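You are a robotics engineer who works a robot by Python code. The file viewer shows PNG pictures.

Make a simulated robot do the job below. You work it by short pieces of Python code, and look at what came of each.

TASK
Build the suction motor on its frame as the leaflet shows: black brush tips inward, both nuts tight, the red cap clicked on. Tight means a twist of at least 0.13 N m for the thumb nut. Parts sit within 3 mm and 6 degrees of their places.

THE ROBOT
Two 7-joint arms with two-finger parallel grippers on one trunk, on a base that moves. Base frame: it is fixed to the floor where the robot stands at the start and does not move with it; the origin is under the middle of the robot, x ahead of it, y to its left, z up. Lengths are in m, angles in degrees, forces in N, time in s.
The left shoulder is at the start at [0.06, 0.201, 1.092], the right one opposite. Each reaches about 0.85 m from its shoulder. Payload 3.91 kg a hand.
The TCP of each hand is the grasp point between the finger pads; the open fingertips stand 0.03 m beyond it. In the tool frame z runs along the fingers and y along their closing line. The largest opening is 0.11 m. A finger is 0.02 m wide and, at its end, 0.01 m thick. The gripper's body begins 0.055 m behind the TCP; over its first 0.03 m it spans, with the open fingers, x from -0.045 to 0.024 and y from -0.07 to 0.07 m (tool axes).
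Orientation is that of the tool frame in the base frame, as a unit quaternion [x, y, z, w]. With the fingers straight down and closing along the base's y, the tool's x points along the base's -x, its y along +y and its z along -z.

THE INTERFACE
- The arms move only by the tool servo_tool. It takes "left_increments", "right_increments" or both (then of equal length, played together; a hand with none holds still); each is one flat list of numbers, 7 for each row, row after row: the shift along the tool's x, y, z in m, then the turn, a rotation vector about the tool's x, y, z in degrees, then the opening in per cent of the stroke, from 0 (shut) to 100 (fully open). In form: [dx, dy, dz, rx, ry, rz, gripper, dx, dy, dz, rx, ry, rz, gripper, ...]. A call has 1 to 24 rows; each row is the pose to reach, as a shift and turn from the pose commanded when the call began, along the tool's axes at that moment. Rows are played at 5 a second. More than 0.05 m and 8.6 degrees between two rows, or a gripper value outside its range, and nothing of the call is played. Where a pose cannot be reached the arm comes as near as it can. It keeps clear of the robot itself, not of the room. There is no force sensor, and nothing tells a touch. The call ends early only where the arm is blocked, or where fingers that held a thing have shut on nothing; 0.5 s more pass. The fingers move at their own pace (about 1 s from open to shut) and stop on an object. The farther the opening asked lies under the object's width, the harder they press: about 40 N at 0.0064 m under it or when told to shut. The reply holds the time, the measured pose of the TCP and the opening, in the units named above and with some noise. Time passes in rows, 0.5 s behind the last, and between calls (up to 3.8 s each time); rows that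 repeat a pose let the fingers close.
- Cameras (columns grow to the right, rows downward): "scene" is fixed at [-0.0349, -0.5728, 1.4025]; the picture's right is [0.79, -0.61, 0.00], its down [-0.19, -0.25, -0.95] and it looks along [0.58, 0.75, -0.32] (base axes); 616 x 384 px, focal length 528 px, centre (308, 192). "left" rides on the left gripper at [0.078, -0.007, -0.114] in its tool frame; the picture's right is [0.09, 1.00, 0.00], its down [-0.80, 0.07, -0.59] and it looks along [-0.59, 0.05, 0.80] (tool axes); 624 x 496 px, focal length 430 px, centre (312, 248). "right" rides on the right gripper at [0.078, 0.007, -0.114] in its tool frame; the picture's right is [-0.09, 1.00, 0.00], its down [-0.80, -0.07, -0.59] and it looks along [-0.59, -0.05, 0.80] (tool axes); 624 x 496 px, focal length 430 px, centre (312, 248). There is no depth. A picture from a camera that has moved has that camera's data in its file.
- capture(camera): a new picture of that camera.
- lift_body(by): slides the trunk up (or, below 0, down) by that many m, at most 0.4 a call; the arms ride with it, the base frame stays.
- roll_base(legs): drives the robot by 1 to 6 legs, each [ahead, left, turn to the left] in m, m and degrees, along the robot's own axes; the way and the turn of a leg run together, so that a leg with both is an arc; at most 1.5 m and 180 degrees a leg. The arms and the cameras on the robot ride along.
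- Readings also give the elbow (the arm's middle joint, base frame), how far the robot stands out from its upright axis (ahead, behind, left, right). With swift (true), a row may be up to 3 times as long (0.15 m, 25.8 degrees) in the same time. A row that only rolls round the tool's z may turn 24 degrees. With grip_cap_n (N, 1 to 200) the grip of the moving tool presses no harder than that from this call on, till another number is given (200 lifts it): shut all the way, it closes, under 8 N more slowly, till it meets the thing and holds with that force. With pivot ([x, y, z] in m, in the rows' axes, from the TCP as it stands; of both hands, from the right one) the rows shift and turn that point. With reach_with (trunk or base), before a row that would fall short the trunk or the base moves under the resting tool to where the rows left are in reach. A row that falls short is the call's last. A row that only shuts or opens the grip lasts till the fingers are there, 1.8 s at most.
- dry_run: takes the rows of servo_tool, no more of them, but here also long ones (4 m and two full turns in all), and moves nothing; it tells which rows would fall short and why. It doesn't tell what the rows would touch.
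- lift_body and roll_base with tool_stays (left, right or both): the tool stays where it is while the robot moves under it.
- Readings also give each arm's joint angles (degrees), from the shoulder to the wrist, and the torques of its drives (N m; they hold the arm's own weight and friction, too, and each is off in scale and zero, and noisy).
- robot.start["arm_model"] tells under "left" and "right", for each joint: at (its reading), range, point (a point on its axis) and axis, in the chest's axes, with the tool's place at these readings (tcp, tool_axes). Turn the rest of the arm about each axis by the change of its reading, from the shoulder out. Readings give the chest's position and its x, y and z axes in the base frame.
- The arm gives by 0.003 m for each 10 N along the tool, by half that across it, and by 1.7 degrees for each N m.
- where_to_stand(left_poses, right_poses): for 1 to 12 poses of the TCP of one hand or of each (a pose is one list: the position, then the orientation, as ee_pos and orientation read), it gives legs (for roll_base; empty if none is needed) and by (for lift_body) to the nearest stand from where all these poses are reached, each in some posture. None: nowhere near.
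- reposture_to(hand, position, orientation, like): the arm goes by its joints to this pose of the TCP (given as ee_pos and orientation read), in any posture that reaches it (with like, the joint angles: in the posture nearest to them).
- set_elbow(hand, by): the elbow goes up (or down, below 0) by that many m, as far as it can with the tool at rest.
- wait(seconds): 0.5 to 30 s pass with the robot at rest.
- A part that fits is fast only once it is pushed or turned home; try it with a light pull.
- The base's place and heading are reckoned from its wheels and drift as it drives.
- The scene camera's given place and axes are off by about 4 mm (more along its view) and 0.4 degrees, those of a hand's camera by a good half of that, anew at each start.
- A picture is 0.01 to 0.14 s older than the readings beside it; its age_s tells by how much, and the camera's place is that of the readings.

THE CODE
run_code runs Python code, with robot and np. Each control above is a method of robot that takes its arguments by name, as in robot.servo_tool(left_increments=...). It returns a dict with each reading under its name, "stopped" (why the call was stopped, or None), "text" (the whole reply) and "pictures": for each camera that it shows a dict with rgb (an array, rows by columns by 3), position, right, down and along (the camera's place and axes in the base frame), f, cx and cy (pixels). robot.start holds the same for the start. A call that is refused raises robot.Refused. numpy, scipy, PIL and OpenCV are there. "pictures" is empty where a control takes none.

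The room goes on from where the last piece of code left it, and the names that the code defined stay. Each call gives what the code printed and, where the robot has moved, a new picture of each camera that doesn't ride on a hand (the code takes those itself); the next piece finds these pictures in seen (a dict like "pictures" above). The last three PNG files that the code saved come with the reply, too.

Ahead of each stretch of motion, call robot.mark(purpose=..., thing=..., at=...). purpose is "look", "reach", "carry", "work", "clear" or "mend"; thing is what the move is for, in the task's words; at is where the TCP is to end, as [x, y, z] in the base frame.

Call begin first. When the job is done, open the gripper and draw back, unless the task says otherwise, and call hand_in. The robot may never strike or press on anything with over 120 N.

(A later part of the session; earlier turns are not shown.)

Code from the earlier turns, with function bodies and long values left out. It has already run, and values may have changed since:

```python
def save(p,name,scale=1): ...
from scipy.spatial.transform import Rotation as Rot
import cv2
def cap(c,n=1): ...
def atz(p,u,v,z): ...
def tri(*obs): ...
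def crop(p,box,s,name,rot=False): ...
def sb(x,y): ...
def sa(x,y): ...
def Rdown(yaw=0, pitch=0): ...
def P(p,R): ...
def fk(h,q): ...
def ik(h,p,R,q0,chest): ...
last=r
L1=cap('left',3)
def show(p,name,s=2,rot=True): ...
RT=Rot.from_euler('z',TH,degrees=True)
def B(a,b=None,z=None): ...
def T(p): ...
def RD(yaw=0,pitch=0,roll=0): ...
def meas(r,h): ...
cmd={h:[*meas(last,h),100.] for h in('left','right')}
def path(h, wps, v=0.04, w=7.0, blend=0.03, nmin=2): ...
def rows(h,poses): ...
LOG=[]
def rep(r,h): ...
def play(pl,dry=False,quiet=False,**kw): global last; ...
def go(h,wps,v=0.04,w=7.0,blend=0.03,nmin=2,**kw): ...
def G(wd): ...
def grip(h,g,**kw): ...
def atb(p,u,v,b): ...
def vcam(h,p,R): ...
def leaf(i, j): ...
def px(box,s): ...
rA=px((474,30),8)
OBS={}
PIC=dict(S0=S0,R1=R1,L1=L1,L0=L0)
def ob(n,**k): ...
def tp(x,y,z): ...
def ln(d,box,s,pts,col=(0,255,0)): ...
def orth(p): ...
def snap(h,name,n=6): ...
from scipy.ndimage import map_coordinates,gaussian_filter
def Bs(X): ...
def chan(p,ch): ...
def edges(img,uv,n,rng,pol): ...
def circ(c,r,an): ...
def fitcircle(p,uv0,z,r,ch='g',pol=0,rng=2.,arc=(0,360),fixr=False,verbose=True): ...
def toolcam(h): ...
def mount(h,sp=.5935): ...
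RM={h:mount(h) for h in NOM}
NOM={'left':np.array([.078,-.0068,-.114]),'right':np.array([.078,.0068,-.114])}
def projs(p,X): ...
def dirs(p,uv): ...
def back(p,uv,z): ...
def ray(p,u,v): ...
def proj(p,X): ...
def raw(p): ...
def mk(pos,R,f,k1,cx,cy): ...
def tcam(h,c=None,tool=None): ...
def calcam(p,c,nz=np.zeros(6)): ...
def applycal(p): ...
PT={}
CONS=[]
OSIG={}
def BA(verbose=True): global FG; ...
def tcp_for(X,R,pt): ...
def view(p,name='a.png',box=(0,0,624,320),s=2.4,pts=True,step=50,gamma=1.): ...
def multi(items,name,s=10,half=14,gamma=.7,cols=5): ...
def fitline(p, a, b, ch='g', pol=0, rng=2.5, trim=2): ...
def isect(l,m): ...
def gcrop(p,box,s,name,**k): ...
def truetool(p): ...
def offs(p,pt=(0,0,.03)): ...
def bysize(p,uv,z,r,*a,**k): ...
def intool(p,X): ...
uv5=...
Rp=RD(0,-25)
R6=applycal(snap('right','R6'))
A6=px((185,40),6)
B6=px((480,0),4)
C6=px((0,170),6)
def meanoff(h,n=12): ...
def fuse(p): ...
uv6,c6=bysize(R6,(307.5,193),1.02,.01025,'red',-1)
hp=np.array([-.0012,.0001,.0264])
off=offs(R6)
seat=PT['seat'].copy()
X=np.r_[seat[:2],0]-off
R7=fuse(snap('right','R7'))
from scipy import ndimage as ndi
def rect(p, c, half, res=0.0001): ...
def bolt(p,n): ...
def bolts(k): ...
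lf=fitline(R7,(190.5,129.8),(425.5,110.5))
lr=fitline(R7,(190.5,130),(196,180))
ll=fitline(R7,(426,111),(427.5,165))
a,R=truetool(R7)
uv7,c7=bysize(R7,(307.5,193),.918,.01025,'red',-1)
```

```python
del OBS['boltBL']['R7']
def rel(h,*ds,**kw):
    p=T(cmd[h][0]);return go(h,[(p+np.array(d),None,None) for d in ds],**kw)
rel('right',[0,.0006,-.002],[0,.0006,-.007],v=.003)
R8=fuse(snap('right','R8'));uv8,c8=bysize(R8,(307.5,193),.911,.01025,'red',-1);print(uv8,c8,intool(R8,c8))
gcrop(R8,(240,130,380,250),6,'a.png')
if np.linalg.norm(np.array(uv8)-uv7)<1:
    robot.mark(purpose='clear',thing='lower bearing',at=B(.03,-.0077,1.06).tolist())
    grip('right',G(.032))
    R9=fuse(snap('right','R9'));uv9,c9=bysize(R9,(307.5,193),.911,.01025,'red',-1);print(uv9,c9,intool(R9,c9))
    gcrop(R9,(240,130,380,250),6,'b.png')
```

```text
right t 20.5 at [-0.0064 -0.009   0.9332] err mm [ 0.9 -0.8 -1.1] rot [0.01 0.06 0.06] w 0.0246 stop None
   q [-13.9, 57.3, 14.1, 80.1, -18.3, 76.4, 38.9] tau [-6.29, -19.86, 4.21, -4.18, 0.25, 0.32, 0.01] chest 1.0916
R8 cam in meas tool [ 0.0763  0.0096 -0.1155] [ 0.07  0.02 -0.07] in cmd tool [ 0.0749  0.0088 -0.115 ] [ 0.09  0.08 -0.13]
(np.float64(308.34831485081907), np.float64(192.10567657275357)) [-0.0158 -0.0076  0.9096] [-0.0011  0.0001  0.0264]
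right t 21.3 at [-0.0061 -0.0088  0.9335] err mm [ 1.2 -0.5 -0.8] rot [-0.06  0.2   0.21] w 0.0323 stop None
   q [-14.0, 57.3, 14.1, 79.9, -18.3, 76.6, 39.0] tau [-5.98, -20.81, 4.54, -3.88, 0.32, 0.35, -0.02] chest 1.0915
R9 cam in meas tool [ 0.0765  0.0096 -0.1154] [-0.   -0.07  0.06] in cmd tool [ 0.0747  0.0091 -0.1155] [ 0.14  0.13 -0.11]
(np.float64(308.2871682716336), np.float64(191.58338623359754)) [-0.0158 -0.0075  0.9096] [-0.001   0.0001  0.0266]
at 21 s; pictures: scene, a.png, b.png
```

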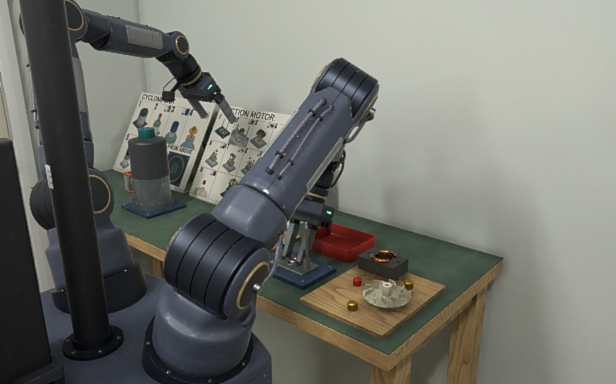

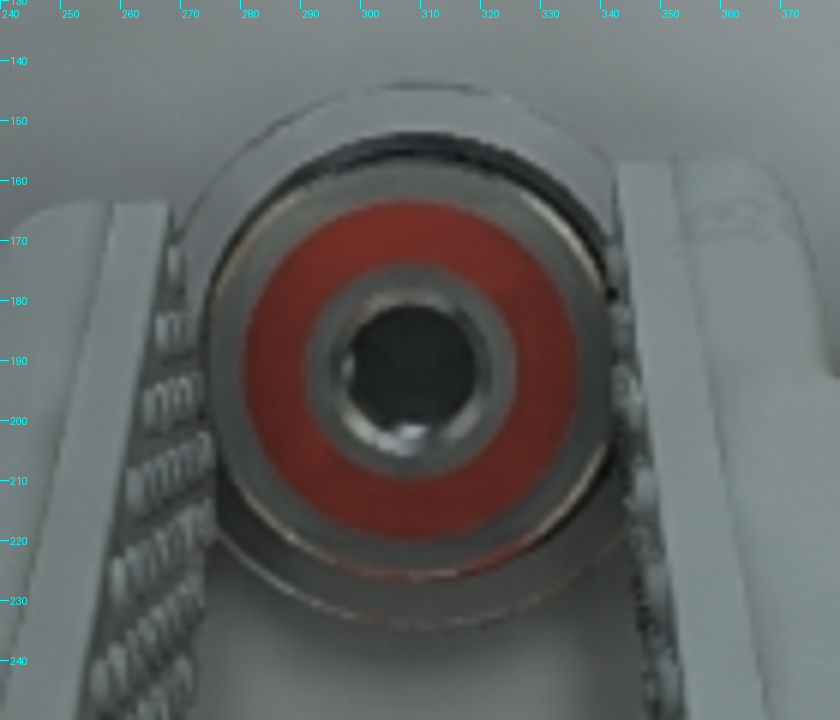

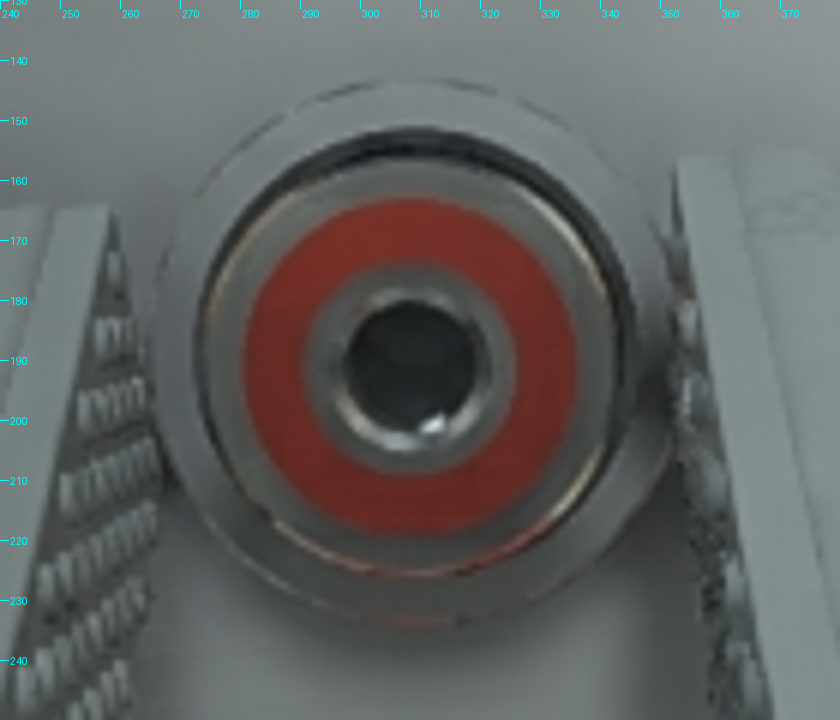

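```python
tip=np.array([0,0,.03])
def tw(X,R,g=None,pt=tip): return (tcp_for(X,R,pt),R,g)
st=(PT['stL']+PT['stR'])/2;off=np.array([.0012,.0007,.0003])
robot.mark(purpose='reach',thing='stator',at=B(st+[0,0,.01]).tolist())
go('right',[tw([.022,-.009,.975],RD(0,-24),G(.034)),tw([.06,-.08,1.0],RD(0,-10),G(.08)),tw(st-off+[0,0,.035],RD(0,0),G(.104))],v=[.025,.035,.03],w=5)
R10=fuse(snap('right','R10'));view(R10)
S4=cap('scene',6);gcrop(S4,(245,205,345,295),10,'b.png',gamma=.8)
```

```text
right t 23.9 at [ 0.0776 -0.175   0.9954] err mm [ 0.3 -1.8  0.4] rot [0.13 0.1  0.15] w 0.1038 stop None
   q [-0.9, 37.2, 10.3, 87.9, -29.6, 62.2, 24.7] tau [-5.79, -17.54, 3.72, -5.1, -0.02, 0.12, 0.02] chest 1.0917
R10 cam in meas tool [ 0.0774  0.0092 -0.1139] [ 0.08 -0.14  0.01] in cmd tool [ 0.077   0.007  -0.1145] [-0.05 -0.04 -0.14]
at 24 s; pictures: scene, a.png, b.png
```

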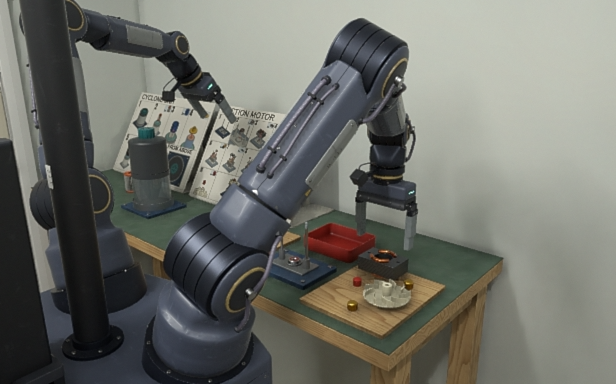

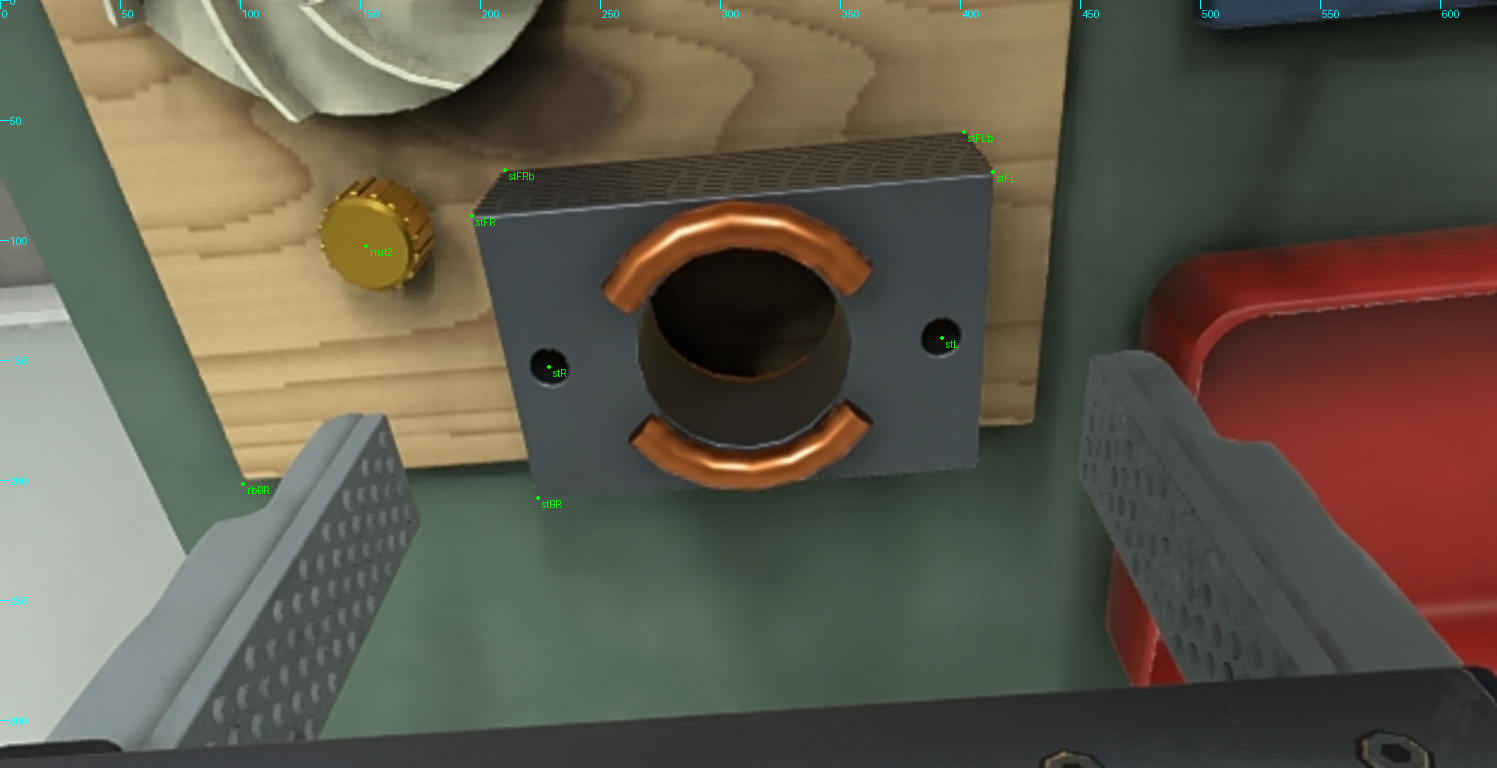

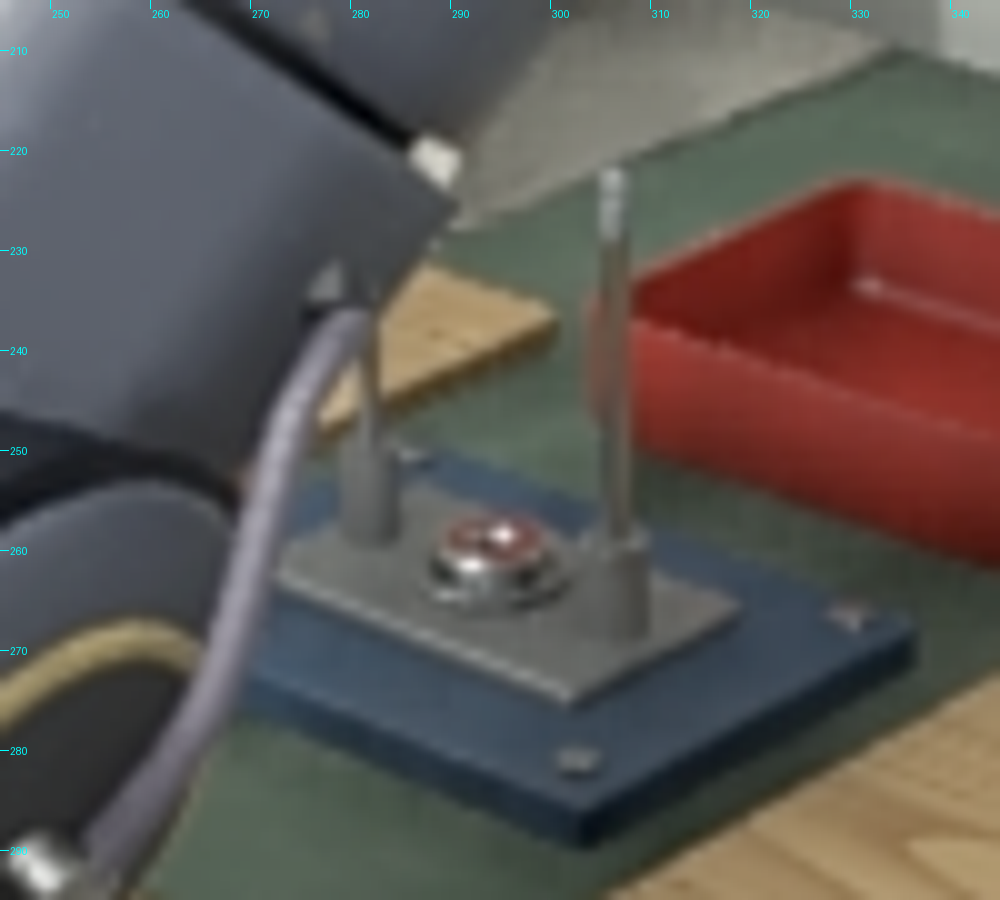

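```python
def pj(p,X): return proj(p,B(PT[X] if isinstance(X,str) else X))
p=R10
for n in('stR','stL'): ob(n,R10=fitcircle(p,pj(p,n),.9303,.0035,'g',1)[0])
fitcircle(p,pj(p,st),.9303,.019,'yel',-1,arc=((-20,20),(65,115),(245,295)))
lf=fitline(p,pj(p,'stFR'),pj(p,'stFL'),'yel');lr=fitline(p,pj(p,'stFR'),(220,188),'g');ll=fitline(p,pj(p,'stFL'),(408.5,175),'g');lb=fitline(p,pj(p,'stFRb'),pj(p,'stFLb'),'g')
ob('stFR',R10=isect(lf,lr));ob('stFL',R10=isect(lf,ll));ob('nut2',R10=fitcircle(p,pj(p,'nut2'),.9055,.0075,'g',0,rng=1.5)[0]);ob('rbBR',R10=(101.5,200.3))
def linedir(p,l,z,us=(200,400)):
    X=back(p,np.array([[u,-(l[0]*u+l[2])/l[1]] for u in us]),z);d=X[1]-X[0];return np.degrees(np.arctan2(-d[0],d[1]))
BA(['stR','stL','stFR','stFL','nut2','studR','studL','seat'])
print(linedir(p,lf,.93),linedir(p,lb,.90),offs(R10))
gcrop(p,(120,40,440,220),4.5,'a.png',marks=p['marks'],gamma=.7)
```

```text
circle [ 0.0782 -0.2084  0.9303] d 7.08 mad 0.042 uv [229.05 152.81]
circle [ 0.0785 -0.1368  0.9303] d 7.04 mad 0.044 uv [392.1  140.39]
circle [ 0.0779 -0.1725  0.9303] d 38.35 mad 0.056 uv [309.99 145.67]
circle [ 0.0612 -0.2453  0.9055] d 16.48 mad 0.104 uv [152.21 103.32]
left [-0.458 -0.75  -0.824  0.077 -0.064  0.034 -0.273 -0.018] +- [1.94 1.87 2.35 0.22 0.22 0.22 0.89 0.01]
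right [-2.663  1.123  1.628 -0.061  0.016 -0.045 -0.074 -0.002] +- [0.46 0.19 0.81 0.05 0.08 0.06 0.31 0.  ]
scene [-0.79   4.19   0.977  0.241  0.167 -0.118  0.107 -0.008] +- [5.05 5.87 5.19 0.16 0.21 0.17 0.68 0.03]
fg [ 1.16  0.2   0.35 -0.44 -0.1  -0.72  0.02] {'prior': 0.64, 'L1': 0.18, 'R1': 0.61, 'R10': 0.45, 'R2': 0.29, 'R3': 0.17, 'R4': 0.09, 'R5': 0.11, 'R6': 0.56, 'R7': 0.51, 'S0': 0.55, 'f0': 0.45, 'f1': 0.69, 'f2': 0.46, 'sright': 0.08, 'cons': 0.12}
seat [-0.016  -0.0077  0.9028] [0.3 0.3 1.3]
studR [-0.0161 -0.0436  1.0031] [0.3 0.3 0.8]
studL [-0.016   0.0282  1.0031] [0.3 0.4 0.8]
nut2 [ 0.0611 -0.2453  0.9051] [0.5 0.5 1. ]
stR [ 0.0783 -0.2085  0.9301] [0.5 0.3 0.9]
stL [ 0.0786 -0.1367  0.9301] [0.4 0.3 0.9]
stFR [ 0.0503 -0.2161  0.9302] [0.5 0.4 1. ]
stFL [ 0.0508 -0.1288  0.9296] [0.4 0.3 0.9]
-0.3077082058512115 -0.2697767801262558 [ 0.0011 -0.0001  0.0004]
at 24 s; pictures: a.png
```

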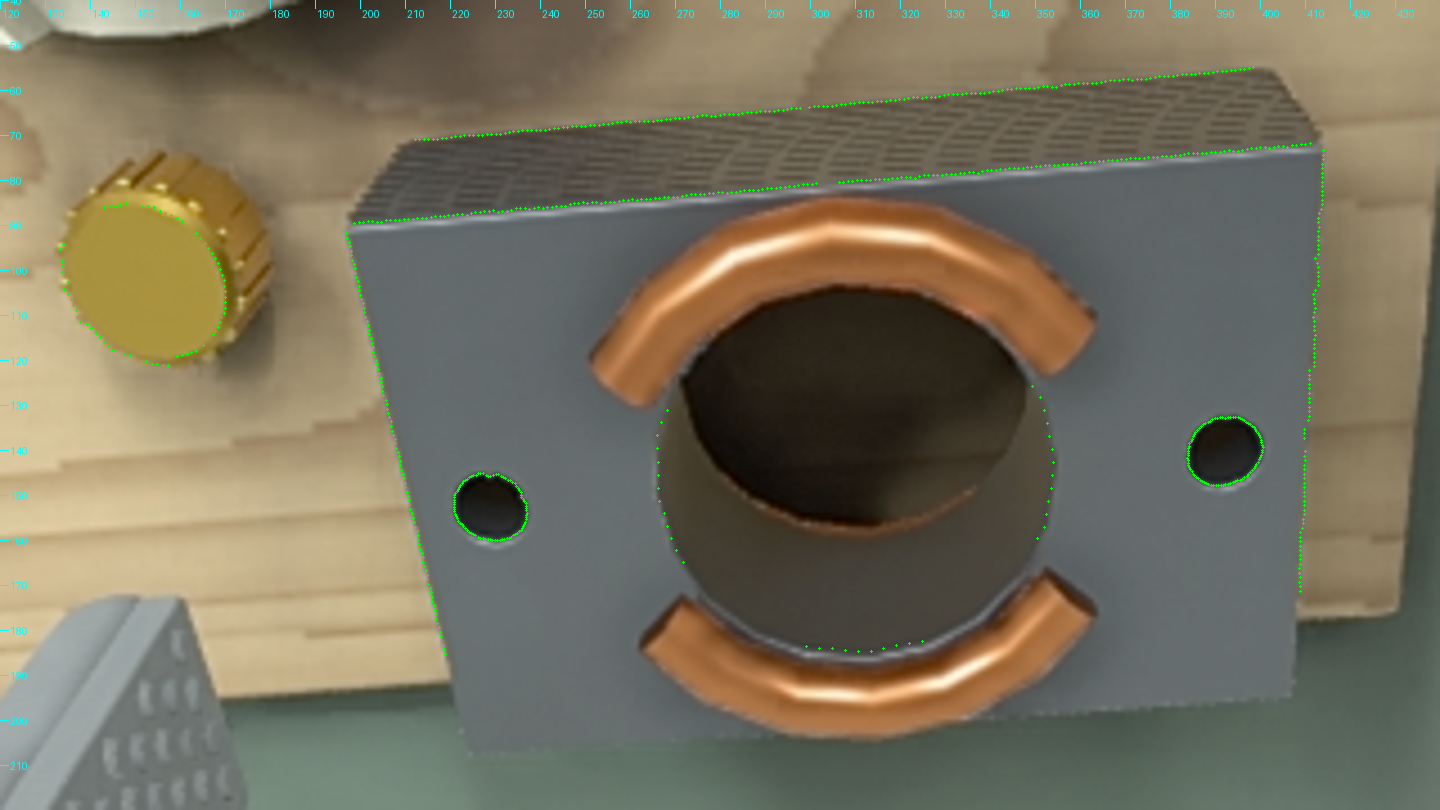

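```python
def rerr(p): return RT.inv().apply((truetool(p)[1]*p['cmd'][1].inv()).as_rotvec(degrees=True))
print([rerr(PIC[k]).round(2) for k in('R2','R6','R7','R10')],PT['boltFL']-PT['boltFR'])
st=(PT['stL']+PT['stR'])/2;off=offs(R10);Rs=RD(-.4)
go('right',[tw(st-off+[0,0,-.02],Rs)],v=.016)
R11=fuse(snap('right','R11'))
cs=[fitcircle(R11,pj(R11,n),.9301,.0035,'g',1,rng=3)[1] for n in('stR','stL')]
c=(cs[0]+cs[1])/2;print(intool(R11,c));view(R11)
if np.abs(intool(R11,c)[:2]).max()<.002 and abs(np.linalg.norm(cs[0]-cs[1])-.072)<.001:
    grip('right',0,grip_cap_n=50)
    R12=fuse(snap('right','R12'));view(R12)
```

```text
[array([ 0.01, -0.02, -0.28]), array([ 0.15,  0.03, -0.04]), array([-0.03,  0.09,  0.21]), array([ 0.08, -0.02,  0.12])] [ 0.0001  0.1273 -0.    ]
right t 25.3 at [ 0.0786 -0.1741  0.9402] err mm [ 1.2 -1.5  0.5] rot [-0.09  0.24  0.08] w 0.1038 stop None
   q [-0.2, 42.4, 8.0, 90.0, -31.7, 54.6, 26.8] tau [-5.52, -18.57, 3.82, -4.56, -0.01, 0.0, -0.06] chest 1.0917
R11 cam in meas tool [ 0.0778  0.0093 -0.1131] [-0.11 -0.14  0.06] in cmd tool [ 0.0761  0.0079 -0.1139] [-0.01  0.1  -0.03]
circle [ 0.0773 -0.208   0.9301] d 7.08 mad 0.039 uv [201.8  218.26]
circle [ 0.0775 -0.137   0.9301] d 7.08 mad 0.053 uv [414.67 201.54]
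[ 0.0014 -0.0001  0.0097]
at 25 s; pictures: scene, a.png
```

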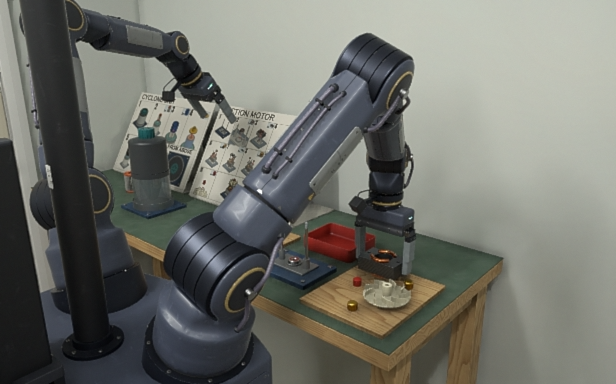

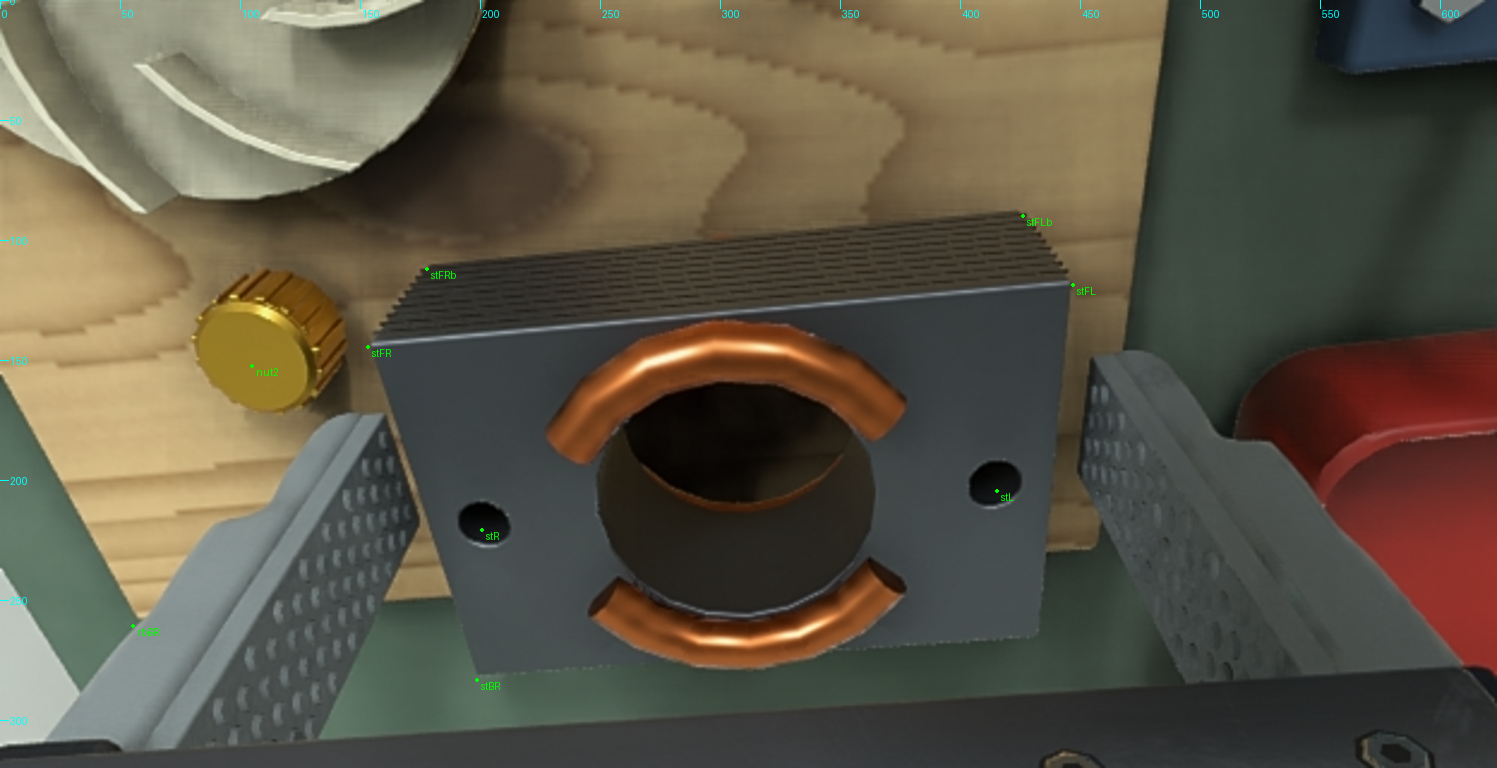

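```python
p=R11
ob('stR',R11=(201.8,218.26));ob('stL',R11=(414.67,201.54));ob('nut2',R11=fitcircle(p,(105,150),.9051,.008,'g',0,rng=1.5)[0])
grip('right',0,grip_cap_n=50)
R12=fuse(snap('right','R12'));view(R12)
CONS.append(lambda P:(np.linalg.norm(P['studL']-P['studR'])-.072)/1e-4)
BA(['stR','stL','stFR','stFL','nut2','studR','studL','seat','colR','bearA'])
def pair(p,uvR,uvL,z,r=.0035,ch='g',pol=1,rng=3):
    a=fitcircle(p,uvR,z,r,ch,pol,rng=rng);b=fitcircle(p,uvL,z,r,ch,pol,rng=rng);cz=p['position'][2]
    z=cz-(cz-z)*.072/np.linalg.norm(a[1]-b[1]);X=back(p,np.array([a[0],b[0]]),z);d=X[1]-X[0]
    print('pair centre',X.mean(0),'yaw %.2f'%np.degrees(np.arctan2(-d[0],d[1])),'in tool',intool(p,X[0]),intool(p,X[1]))
    return X
X=pair(R12,(201.8,218.26),(414.67,201.54),.929)
```

```text
circle [ 0.0606 -0.2449  0.9051] d 16.09 mad 0.076 uv [105.55 151.04]
right t 26.7 at [ 0.0781 -0.1719  0.9412] err mm [0.7 0.6 1.5] rot [-0.14 -0.22 -0.03] w 0.0877 stop None
   q [-0.4, 42.3, 7.9, 90.3, -31.8, 54.3, 27.2] tau [-5.1, -18.14, 3.05, -4.51, -0.1, -0.01, 0.04] chest 1.0918
R12 cam in meas tool [ 0.0773  0.0082 -0.1126] [-0.03 -0.03  0.15] in cmd tool [ 0.077   0.0091 -0.1138] [ 0.11 -0.24  0.18]
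left [-0.371 -0.325 -0.74   0.049 -0.056  0.024 -0.249 -0.02 ] +- [1.93 1.79 2.33 0.21 0.21 0.22 0.89 0.01]
right [-2.796  1.114  1.719 -0.059  0.032 -0.046 -0.084 -0.002] +- [0.44 0.19 0.8  0.05 0.08 0.06 0.31 0.  ]
scene [-0.864  3.79   1.343  0.235  0.206 -0.119  0.052 -0.008] +- [5.04 5.83 5.2  0.17 0.22 0.17 0.67 0.03]
fg [ 1.12  0.19  0.34 -0.49 -0.1  -0.77 -0.07] {'prior': 0.67, 'L1': 0.2, 'R1': 0.62, 'R10': 0.35, 'R11': 0.45, 'R2': 0.38, 'R3': 0.19, 'R4': 0.13, 'R5': 0.15, 'R6': 0.55, 'R7': 0.49, 'S0': 0.56, 'f0': 0.42, 'f1': 0.68, 'f2': 0.43, 'sright': 0.09, 'cons': 0.16}
seat [-0.016  -0.0076  0.9022] [0.3 0.3 1.2]
studR [-0.016  -0.0436  1.0027] [0.3 0.3 0.8]
studL [-0.0159  0.0283  1.0027] [0.3 0.3 0.8]
colR [-0.016  -0.0436  0.9201] [0.3 0.3 1. ]
bearA [-0.0552 -0.1515  0.901 ] [0.3 0.3 0.9]
nut2 [ 0.0613 -0.2456  0.9046] [0.4 0.4 0.9]
stR [ 0.0785 -0.2087  0.9294] [0.4 0.3 0.8]
stL [ 0.0787 -0.1368  0.9294] [0.4 0.3 0.8]
stFR [ 0.0504 -0.2162  0.9296] [0.4 0.4 1. ]
stFL [ 0.0509 -0.1288  0.9291] [0.4 0.3 0.9]
circle [ 0.0778 -0.2075  0.929 ] d 7.11 mad 0.037 uv [202.62 217.76]
circle [ 0.0783 -0.136   0.929 ] d 7.14 mad 0.063 uv [414.77 201.45]
pair centre [ 0.0786 -0.1718  0.9281] yaw -0.36 in tool [-0.0001 -0.0361  0.0122] [0.0002 0.0359 0.0121]
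at 27 s; pictures: scene, a.png
```

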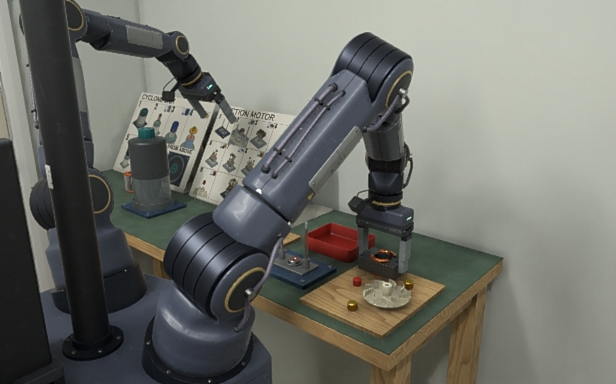

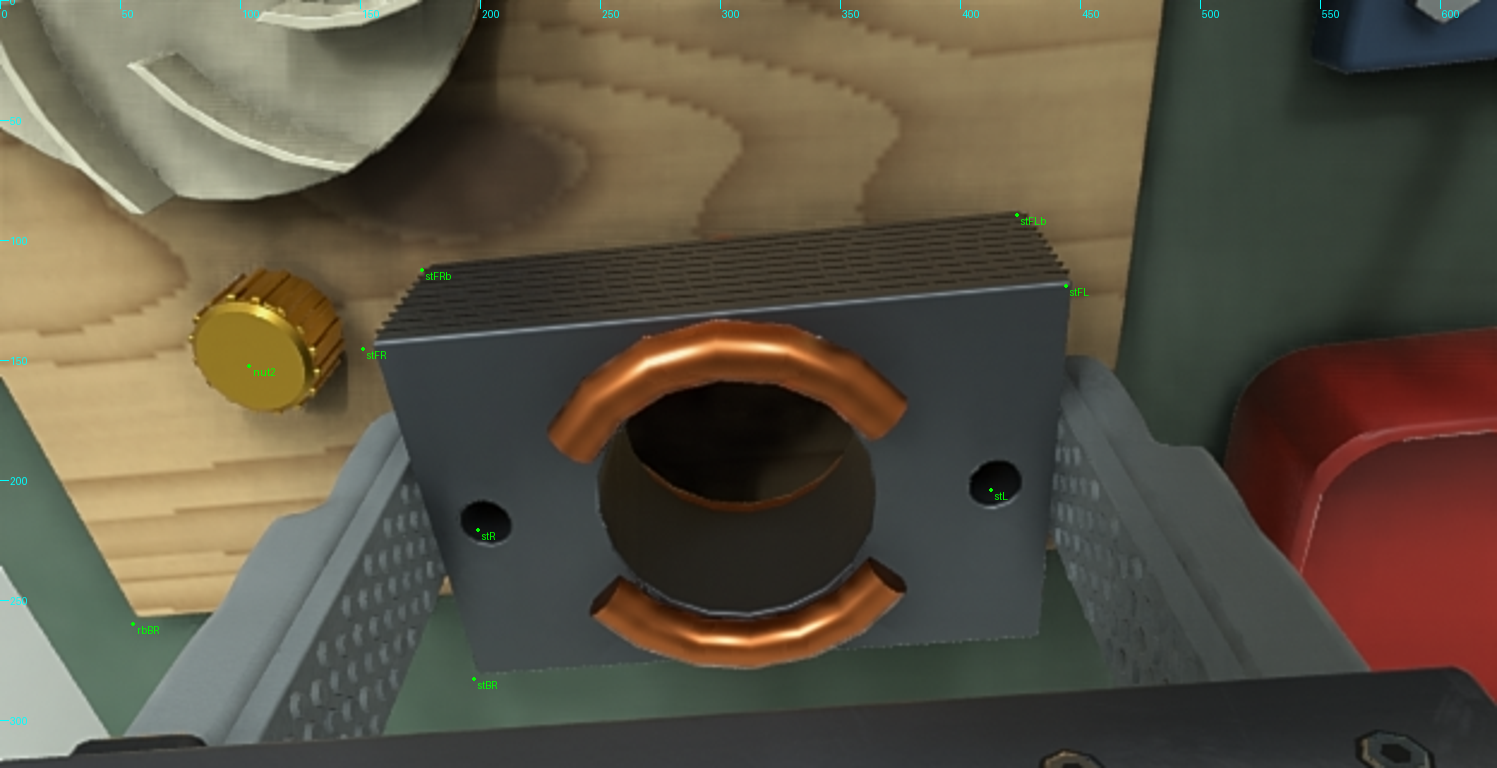

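```python
hp=np.array([.0002,0,.0117])
ctr=(PT['studL']+PT['studR'])/2;off=np.array([.0013,.0006,.0003]);Rp=RD(-.1)
robot.mark(purpose='carry',thing='stator',at=B(ctr[0],ctr[1],.962).tolist())
p0=T(cmd['right'][0])
go('right',[(p0+[0,0,.03],None,None),(p0+[-.01,.01,.10],None,None),tw(ctr-off+[.004,-.02,.068],Rp,pt=hp),tw(ctr-off+[0,0,.05],Rp,pt=hp),tw(ctr-off+[0,0,.036],Rp,pt=hp)],v=[.012,.03,.03,.015,.008],blend=.025)
R13=fuse(snap('right','R13'));view(R13)
```

```text
right t 30.0 at [-0.0166 -0.0076  1.052 ] err mm [0.5 0.7 1.9] rot [-0.13 -0.1  -0.22] w 0.0877 stop None
   q [-22.7, 34.3, 15.1, 94.7, -27.0, 66.9, 50.6] tau [-4.82, -17.97, 4.46, -6.2, 0.0, 0.0, -0.02] chest 1.0909
R13 cam in meas tool [ 0.0779  0.0087 -0.1124] [-0.07 -0.01  0.14] in cmd tool [ 0.0776  0.01   -0.1141] [ 0.05 -0.11  0.36]
at 30 s; pictures: scene, a.png
```

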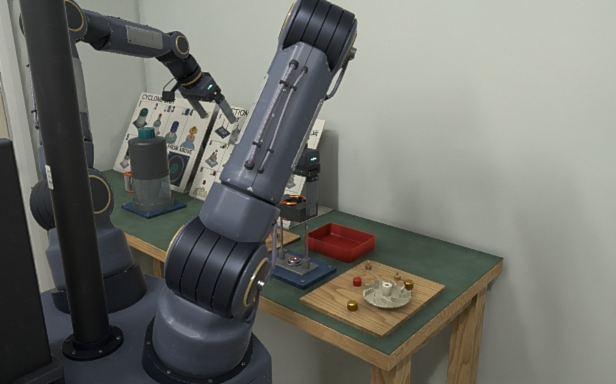

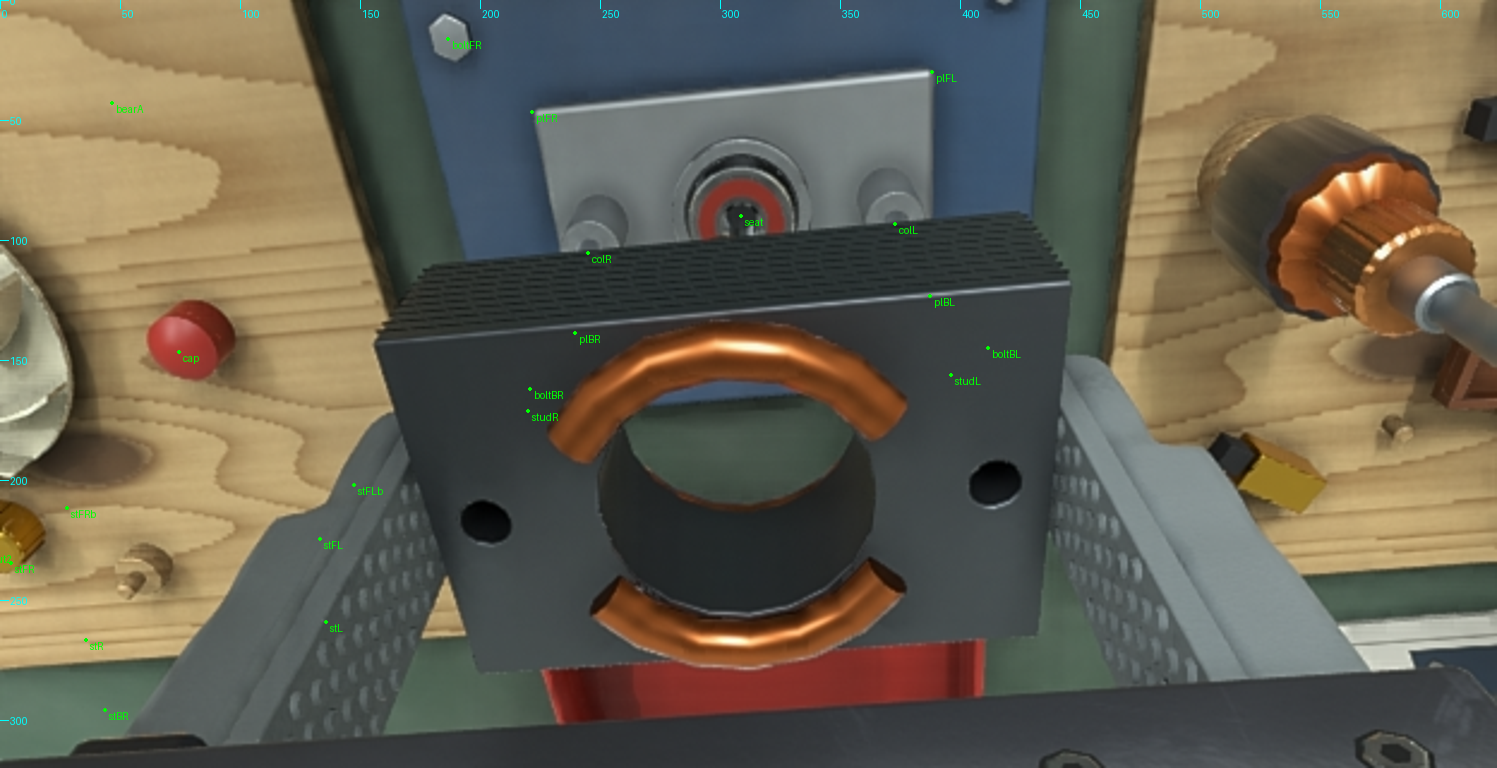

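```python
def plate(k,la=.02):
    p=PIC[k];a,b=PT['plFR'],PT['plFL']
    lf=fitline(p,pj(p,a),pj(p,b),'r',-1,rng=3);lr=fitline(p,pj(p,a),pj(p,a+[la,0,0]),'r',1,rng=3);ll=fitline(p,pj(p,b),pj(p,b+[la,0,0]),'r',-1,rng=3)
    for n,x in(('plFR',isect(lf,lr)),('plFL',isect(lf,ll))): print(k,n,np.round(x,2),np.round(OBS[n].get(k,(0,0)),2));OBS[n][k]=x
for k in('R6','R7','R9','R13'):plate(k)
for n in('boltFR','boltFL'):OBS[n]['R9']=bolt(R9,n)[0]
OBS['boltFR']['R13']=bolt(R13,'boltFR')[0]
ob('studR',R9=fitcircle(R9,pj(R9,'studR'),1.003,.00205,'g',0,rng=4)[0]);ob('studL',R9=fitcircle(R9,pj(R9,'studL'),1.003,.00205,'g',0,rng=4)[0])
ob('bearS',R9=uv9,R13=fitcircle(R13,pj(R13,[-.016,-.0075,.9092]),.9092,.01025,'red',-1,arc=(75,285),fixr=True)[0])
ob('cap',R13=(75.5,144.3));ob('peg',R6=B6(485,975),R13=(579.8,179.3))
multi([(PIC[k],OBS[n][k],n+k) for k in('R9','R13') for n in OBS if k in OBS[n]],'a.png',half=18,s=7,cols=6)
BA(['studR','studL','seat','colR','bearS','plFR','peg'])
X=pair(R13,(202.6,217.8),(414.77,201.45),1.039)
a,R=truetool(R13);print(T(a+R.apply(hp)),T(a+R.apply(hp+[0,0,.03])),offs(R13),rerr(R13))
lb=fitline(R13,(180,110.3),(425,88.5),'g');lf=fitline(R13,(158,143.5),(445,117.5),'g',-1)
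for l,z in((lb,X[0][2]-.03),(lf,X[0][2])):print(back(R13,np.array([[u,-(l[0]*u+l[2])/l[1]] for u in(200,410)]),z))
S5=cap('scene',6);gcrop(S5,(260,170,340,250),10,'b.png',gamma=.7)
```

```text
R6 plFR [232.98 104.13] [233.17 104.  ]
R6 plFL [383.36  90.91] [383.5   90.67]
R7 plFR [189.84 130.15] [189.83 130.17]
R7 plFL [427.64 111.26] [427.73 111.28]
R9 plFR [182.52 127.23] [0 0]
R9 plFL [429.64 107.42] [0 0]
R13 plFR [222.18  46.07] [0 0]
R13 plFL [388.74  29.42] [0 0]
circle [-0.0162 -0.0431  1.003 ] d 3.99 mad 0.015 uv [ 55.6  245.61]
circle [-0.016   0.0283  1.003 ] d 3.99 mad 0.016 uv [518.92 214.64]
circle [-0.0161 -0.0074  0.9092] d 20.50 mad 0.044 uv [308.96  93.15]
left [-0.607 -0.404 -0.867  0.064 -0.078  0.012 -0.222 -0.019] +- [1.95 1.79 2.35 0.21 0.22 0.22 0.89 0.01]
right [-2.863  1.087  1.663 -0.067  0.031 -0.044 -0.217  0.   ] +- [0.42 0.18 0.74 0.05 0.07 0.06 0.29 0.  ]
scene [-2.4    4.317  0.981  0.227  0.163 -0.195  0.179 -0.009] +- [5.06 5.86 5.18 0.16 0.21 0.16 0.68 0.03]
fg [ 1.13  0.19  0.33 -0.44 -0.12 -0.77 -0.32] {'prior': 0.94, 'L1': 0.19, 'R1': 0.64, 'R10': 0.39, 'R11': 0.43, 'R13': 1.56, 'R2': 0.36, 'R3': 0.25, 'R4': 0.17, 'R5': 0.19, 'R6': 0.75, 'R7': 0.45, 'R9': 0.31, 'S0': 0.55, 'f0': 0.43, 'f1': 0.67, 'f2': 0.45, 'sright': 0.11, 'cons': 0.16}
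  outliers R1 [('seat', [-0.2, 1.0])]
  outliers R13 [('peg', [1.3, 0.1])]
  outliers R6 [('peg', [-0.8, 0.0])]
plFR [-0.0431 -0.0549  0.8979] [0.3 0.3 0.8]
seat [-0.0158 -0.0076  0.9021] [0.3 0.2 1.2]
studR [-0.0159 -0.0436  1.0026] [0.3 0.2 0.7]
studL [-0.0157  0.0284  1.0026] [0.3 0.3 0.7]
colR [-0.0159 -0.0436  0.92  ] [0.3 0.3 1. ]
bearS [-0.0156 -0.0075  0.9102] [0.3 0.3 1.5]
peg [0.0634 0.1739 0.8994] [0.6 1.4 2. ]
circle [-0.0149 -0.044   1.039 ] d 7.29 mad 0.039 uv [202.62 217.8 ]
circle [-0.0146  0.0293  1.039 ] d 7.33 mad 0.040 uv [414.73 201.46]
pair centre [-0.0162 -0.0072  1.0414] yaw -0.27 in tool [-0.     -0.0361  0.012 ] [0.0001 0.0359 0.012 ]
[-0.0164 -0.0071  1.0417] [-0.0163 -0.0071  1.0117] [0.001  0.0011 0.0033] [-0.0213 -0.1448 -0.3131]
[[-0.0441 -0.0435  1.0114]
 [-0.0437  0.0316  1.0114]]
[[-0.0443 -0.037   1.0414]
 [-0.0441  0.0261  1.0414]]
at 30 s; pictures: a.png, b.png
```

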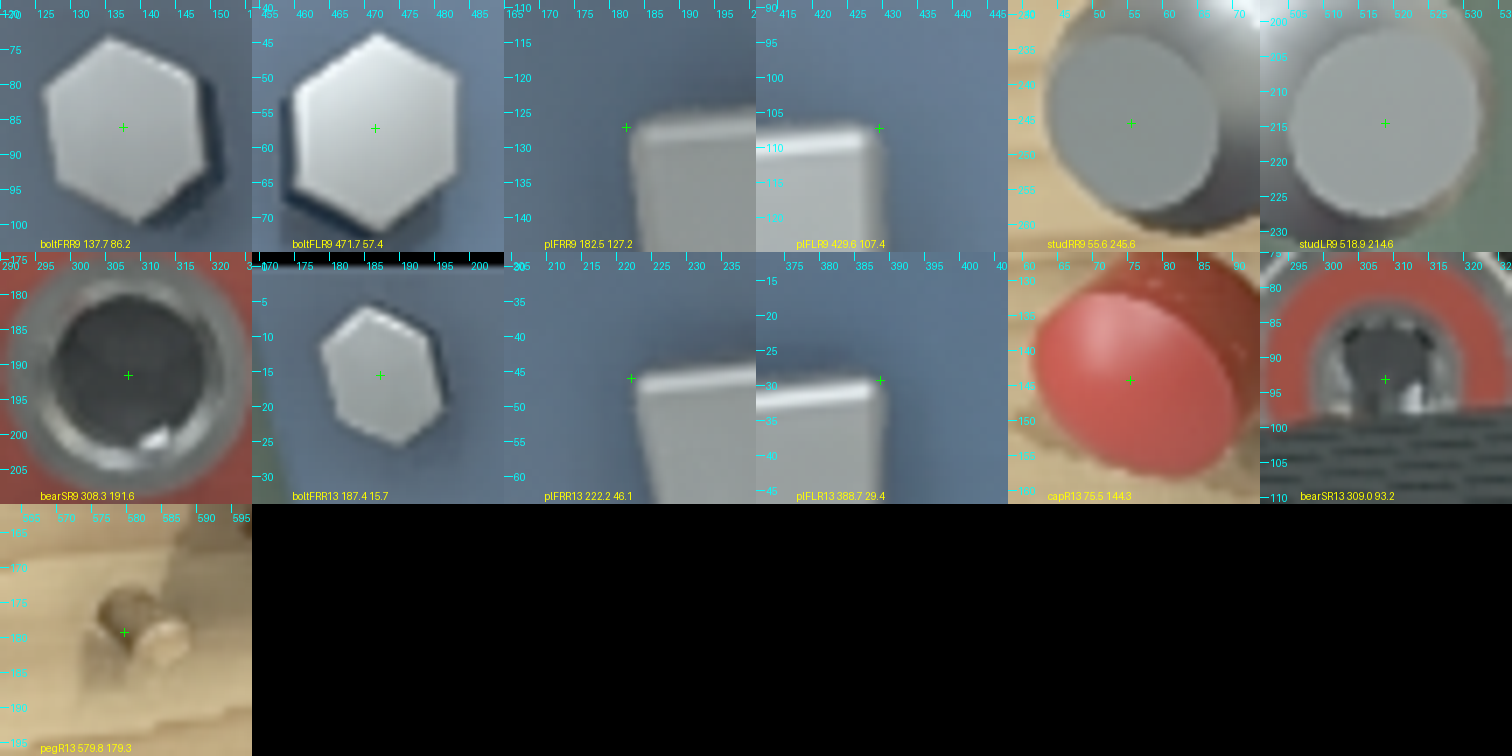

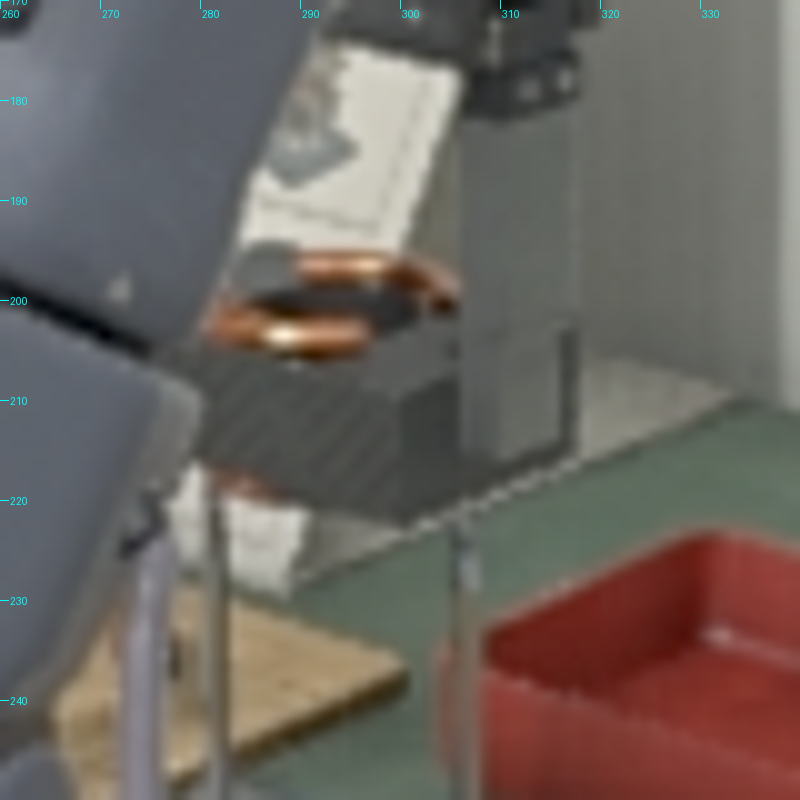

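```python
ob('peg',R13=(584.2,180.5));PSIG=np.r_[[.0008]*3,[.07]*3]
BA(['studR','studL','seat','colR','bearS','plFR','peg'])
X=pair(R13,(202.6,217.8),(414.77,201.45),1.039)
a,R=truetool(R13);print(T(a+R.apply(hp)),T(a+R.apply(hp+[0,0,.03])),offs(R13),rerr(R13))
for l,z in((lb,X[0][2]-.03),(lf,X[0][2])):print(back(R13,np.array([[u,-(l[0]*u+l[2])/l[1]] for u in(200,410)]),z))
for k in PIC:
    if 'cmd' in PIC[k] and 'nz' in PIC[k]:print(k,offs(PIC[k]),rerr(PIC[k]).round(2),(PIC[k]['nz']*[1e3,1e3,1e3,1,1,1]).round(2))
```

```text
left [-0.438 -0.153 -0.693  0.039 -0.06   0.013 -0.19  -0.02 ] +- [1.96 1.82 2.33 0.21 0.22 0.22 0.88 0.01]
right [-2.931  1.054  1.877 -0.074  0.034 -0.06  -0.117 -0.001] +- [0.48 0.19 0.86 0.05 0.08 0.06 0.33 0.  ]
scene [-1.659  3.679  0.775  0.24   0.182 -0.147  0.103 -0.008] +- [5.08 5.85 5.2  0.16 0.22 0.17 0.67 0.03]
fg [ 1.06  0.18  0.33 -0.46 -0.1  -0.82 -0.19] {'prior': 0.59, 'L1': 0.19, 'R1': 0.61, 'R10': 0.36, 'R11': 0.37, 'R13': 0.4, 'R2': 0.35, 'R3': 0.24, 'R4': 0.15, 'R5': 0.16, 'R6': 0.47, 'R7': 0.45, 'R9': 0.19, 'S0': 0.55, 'f0': 0.37, 'f1': 0.66, 'f2': 0.39, 'sright': 0.11, 'cons': 0.14}
  outliers R1 [('seat', [-0.2, 1.0])]
plFR [-0.0432 -0.0549  0.8975] [0.4 0.3 1. ]
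seat [-0.0158 -0.0076  0.9017] [0.4 0.3 1.3]
studR [-0.0159 -0.0436  1.0023] [0.3 0.3 0.9]
studL [-0.0157  0.0284  1.0023] [0.4 0.3 0.9]
colR [-0.0159 -0.0436  0.9196] [0.4 0.3 1.1]
bearS [-0.0156 -0.0076  0.9088] [0.4 0.3 1.5]
peg [0.0634 0.1745 0.8996] [0.7 1.3 1.9]
circle [-0.0159 -0.0436  1.039 ] d 7.18 mad 0.037 uv [202.62 217.79]
circle [-0.0156  0.0287  1.039 ] d 7.22 mad 0.039 uv [414.72 201.46]
pair centre [-0.016  -0.0074  1.0394] yaw -0.24 in tool [-0.0002 -0.0361  0.0124] [0.     0.0359 0.0123]
[-0.0163 -0.0073  1.0401] [-0.0162 -0.0074  1.0101] [0.001  0.0009 0.0017] [-0.0584 -0.1379 -0.3228]
[[-0.0438 -0.0437  1.0094]
 [-0.0436  0.0313  1.0094]]
[[-0.0441 -0.0373  1.0394]
 [-0.0439  0.0258  1.0394]]
R2 [ 0.0009  0.002  -0.0009] [ 0.   -0.03 -0.27] [-0.37  0.89 -0.72 -0.01 -0.    0.01]
R3 [0.0013 0.0008 0.0005] [ 0.04 -0.1   0.01] [ 0.3   0.19 -0.1  -0.   -0.    0.  ]
R4 [ 0.0014  0.0002 -0.0002] [ 0.   -0.06  0.06] [ 0.17 -0.14 -0.22 -0.   -0.   -0.  ]
R5 [ 0.001  -0.0002  0.0002] [0.03 0.08 0.13] [-0.22 -0.11 -0.22 -0.   -0.    0.  ]
R6 [0.0015 0.0011 0.0003] [ 0.16  0.02 -0.15] [ 0.54  0.05  0.37  0.07 -0.02 -0.3 ]
R7 [ 0.0012  0.0006 -0.0002] [-0.03  0.07  0.18] [-0.55 -0.15 -0.67 -0.06  0.    0.05]
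R9 [ 0.0019  0.0006 -0.0001] [-0.09  0.17  0.18] [ 0.12 -0.05  0.05 -0.02  0.03  0.04]
R10 [ 0.0009 -0.0001  0.0001] [ 0.07 -0.02  0.14] [-0.18 -0.12 -0.18 -0.01 -0.01  0.02]
R11 [0.0015 0.0001 0.0009] [ 0.01  0.12 -0.01] [ 0.11 -0.04  0.81  0.02  0.01 -0.03]
R13 [0.001  0.0009 0.0017] [-0.06 -0.14 -0.32] [ 0.03 -0.18  0.98  0.01 -0.01  0.02]
at 30 s; pictures: none, as the robot has not moved
```

```python
def zerr(h): return (meas(last,h)[0]-cmd[h][0])[2]
rel('right',[.0002,-.0002,-.004],[.0002,-.0002,-.019],v=.004)
R14=fuse(snap('right','R14'));X=pair(R14,(202.6,217.8),(414.77,201.45),1.02);view(R14)
```

```text
right t 31.5 at [-0.0168 -0.0093  1.0294] err mm [ 0.1 -0.9 -1.7] rot [-0.01 -0.11 -0.22] w 0.0877 stop None
   q [-20.9, 36.1, 16.2, 96.4, -29.0, 63.9, 52.0] tau [-5.34, -17.94, 4.56, -5.99, -0.03, -0.01, 0.01] chest 1.0927
R14 cam in meas tool [ 0.076   0.0093 -0.1155] [0.2  0.06 0.11] in cmd tool [ 0.0761  0.0087 -0.1136] [ 0.21 -0.05  0.33]
circle [-0.0167 -0.0437  1.02  ] d 7.06 mad 0.037 uv [202.64 217.8 ]
circle [-0.0164  0.0274  1.02  ] d 7.10 mad 0.040 uv [414.73 201.45]
pair centre [-0.0156 -0.0083  1.0184] yaw -0.19 in tool [-0.0002 -0.0361  0.0124] [0.0001 0.0359 0.0122]
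at 32 s; pictures: scene, a.png
```

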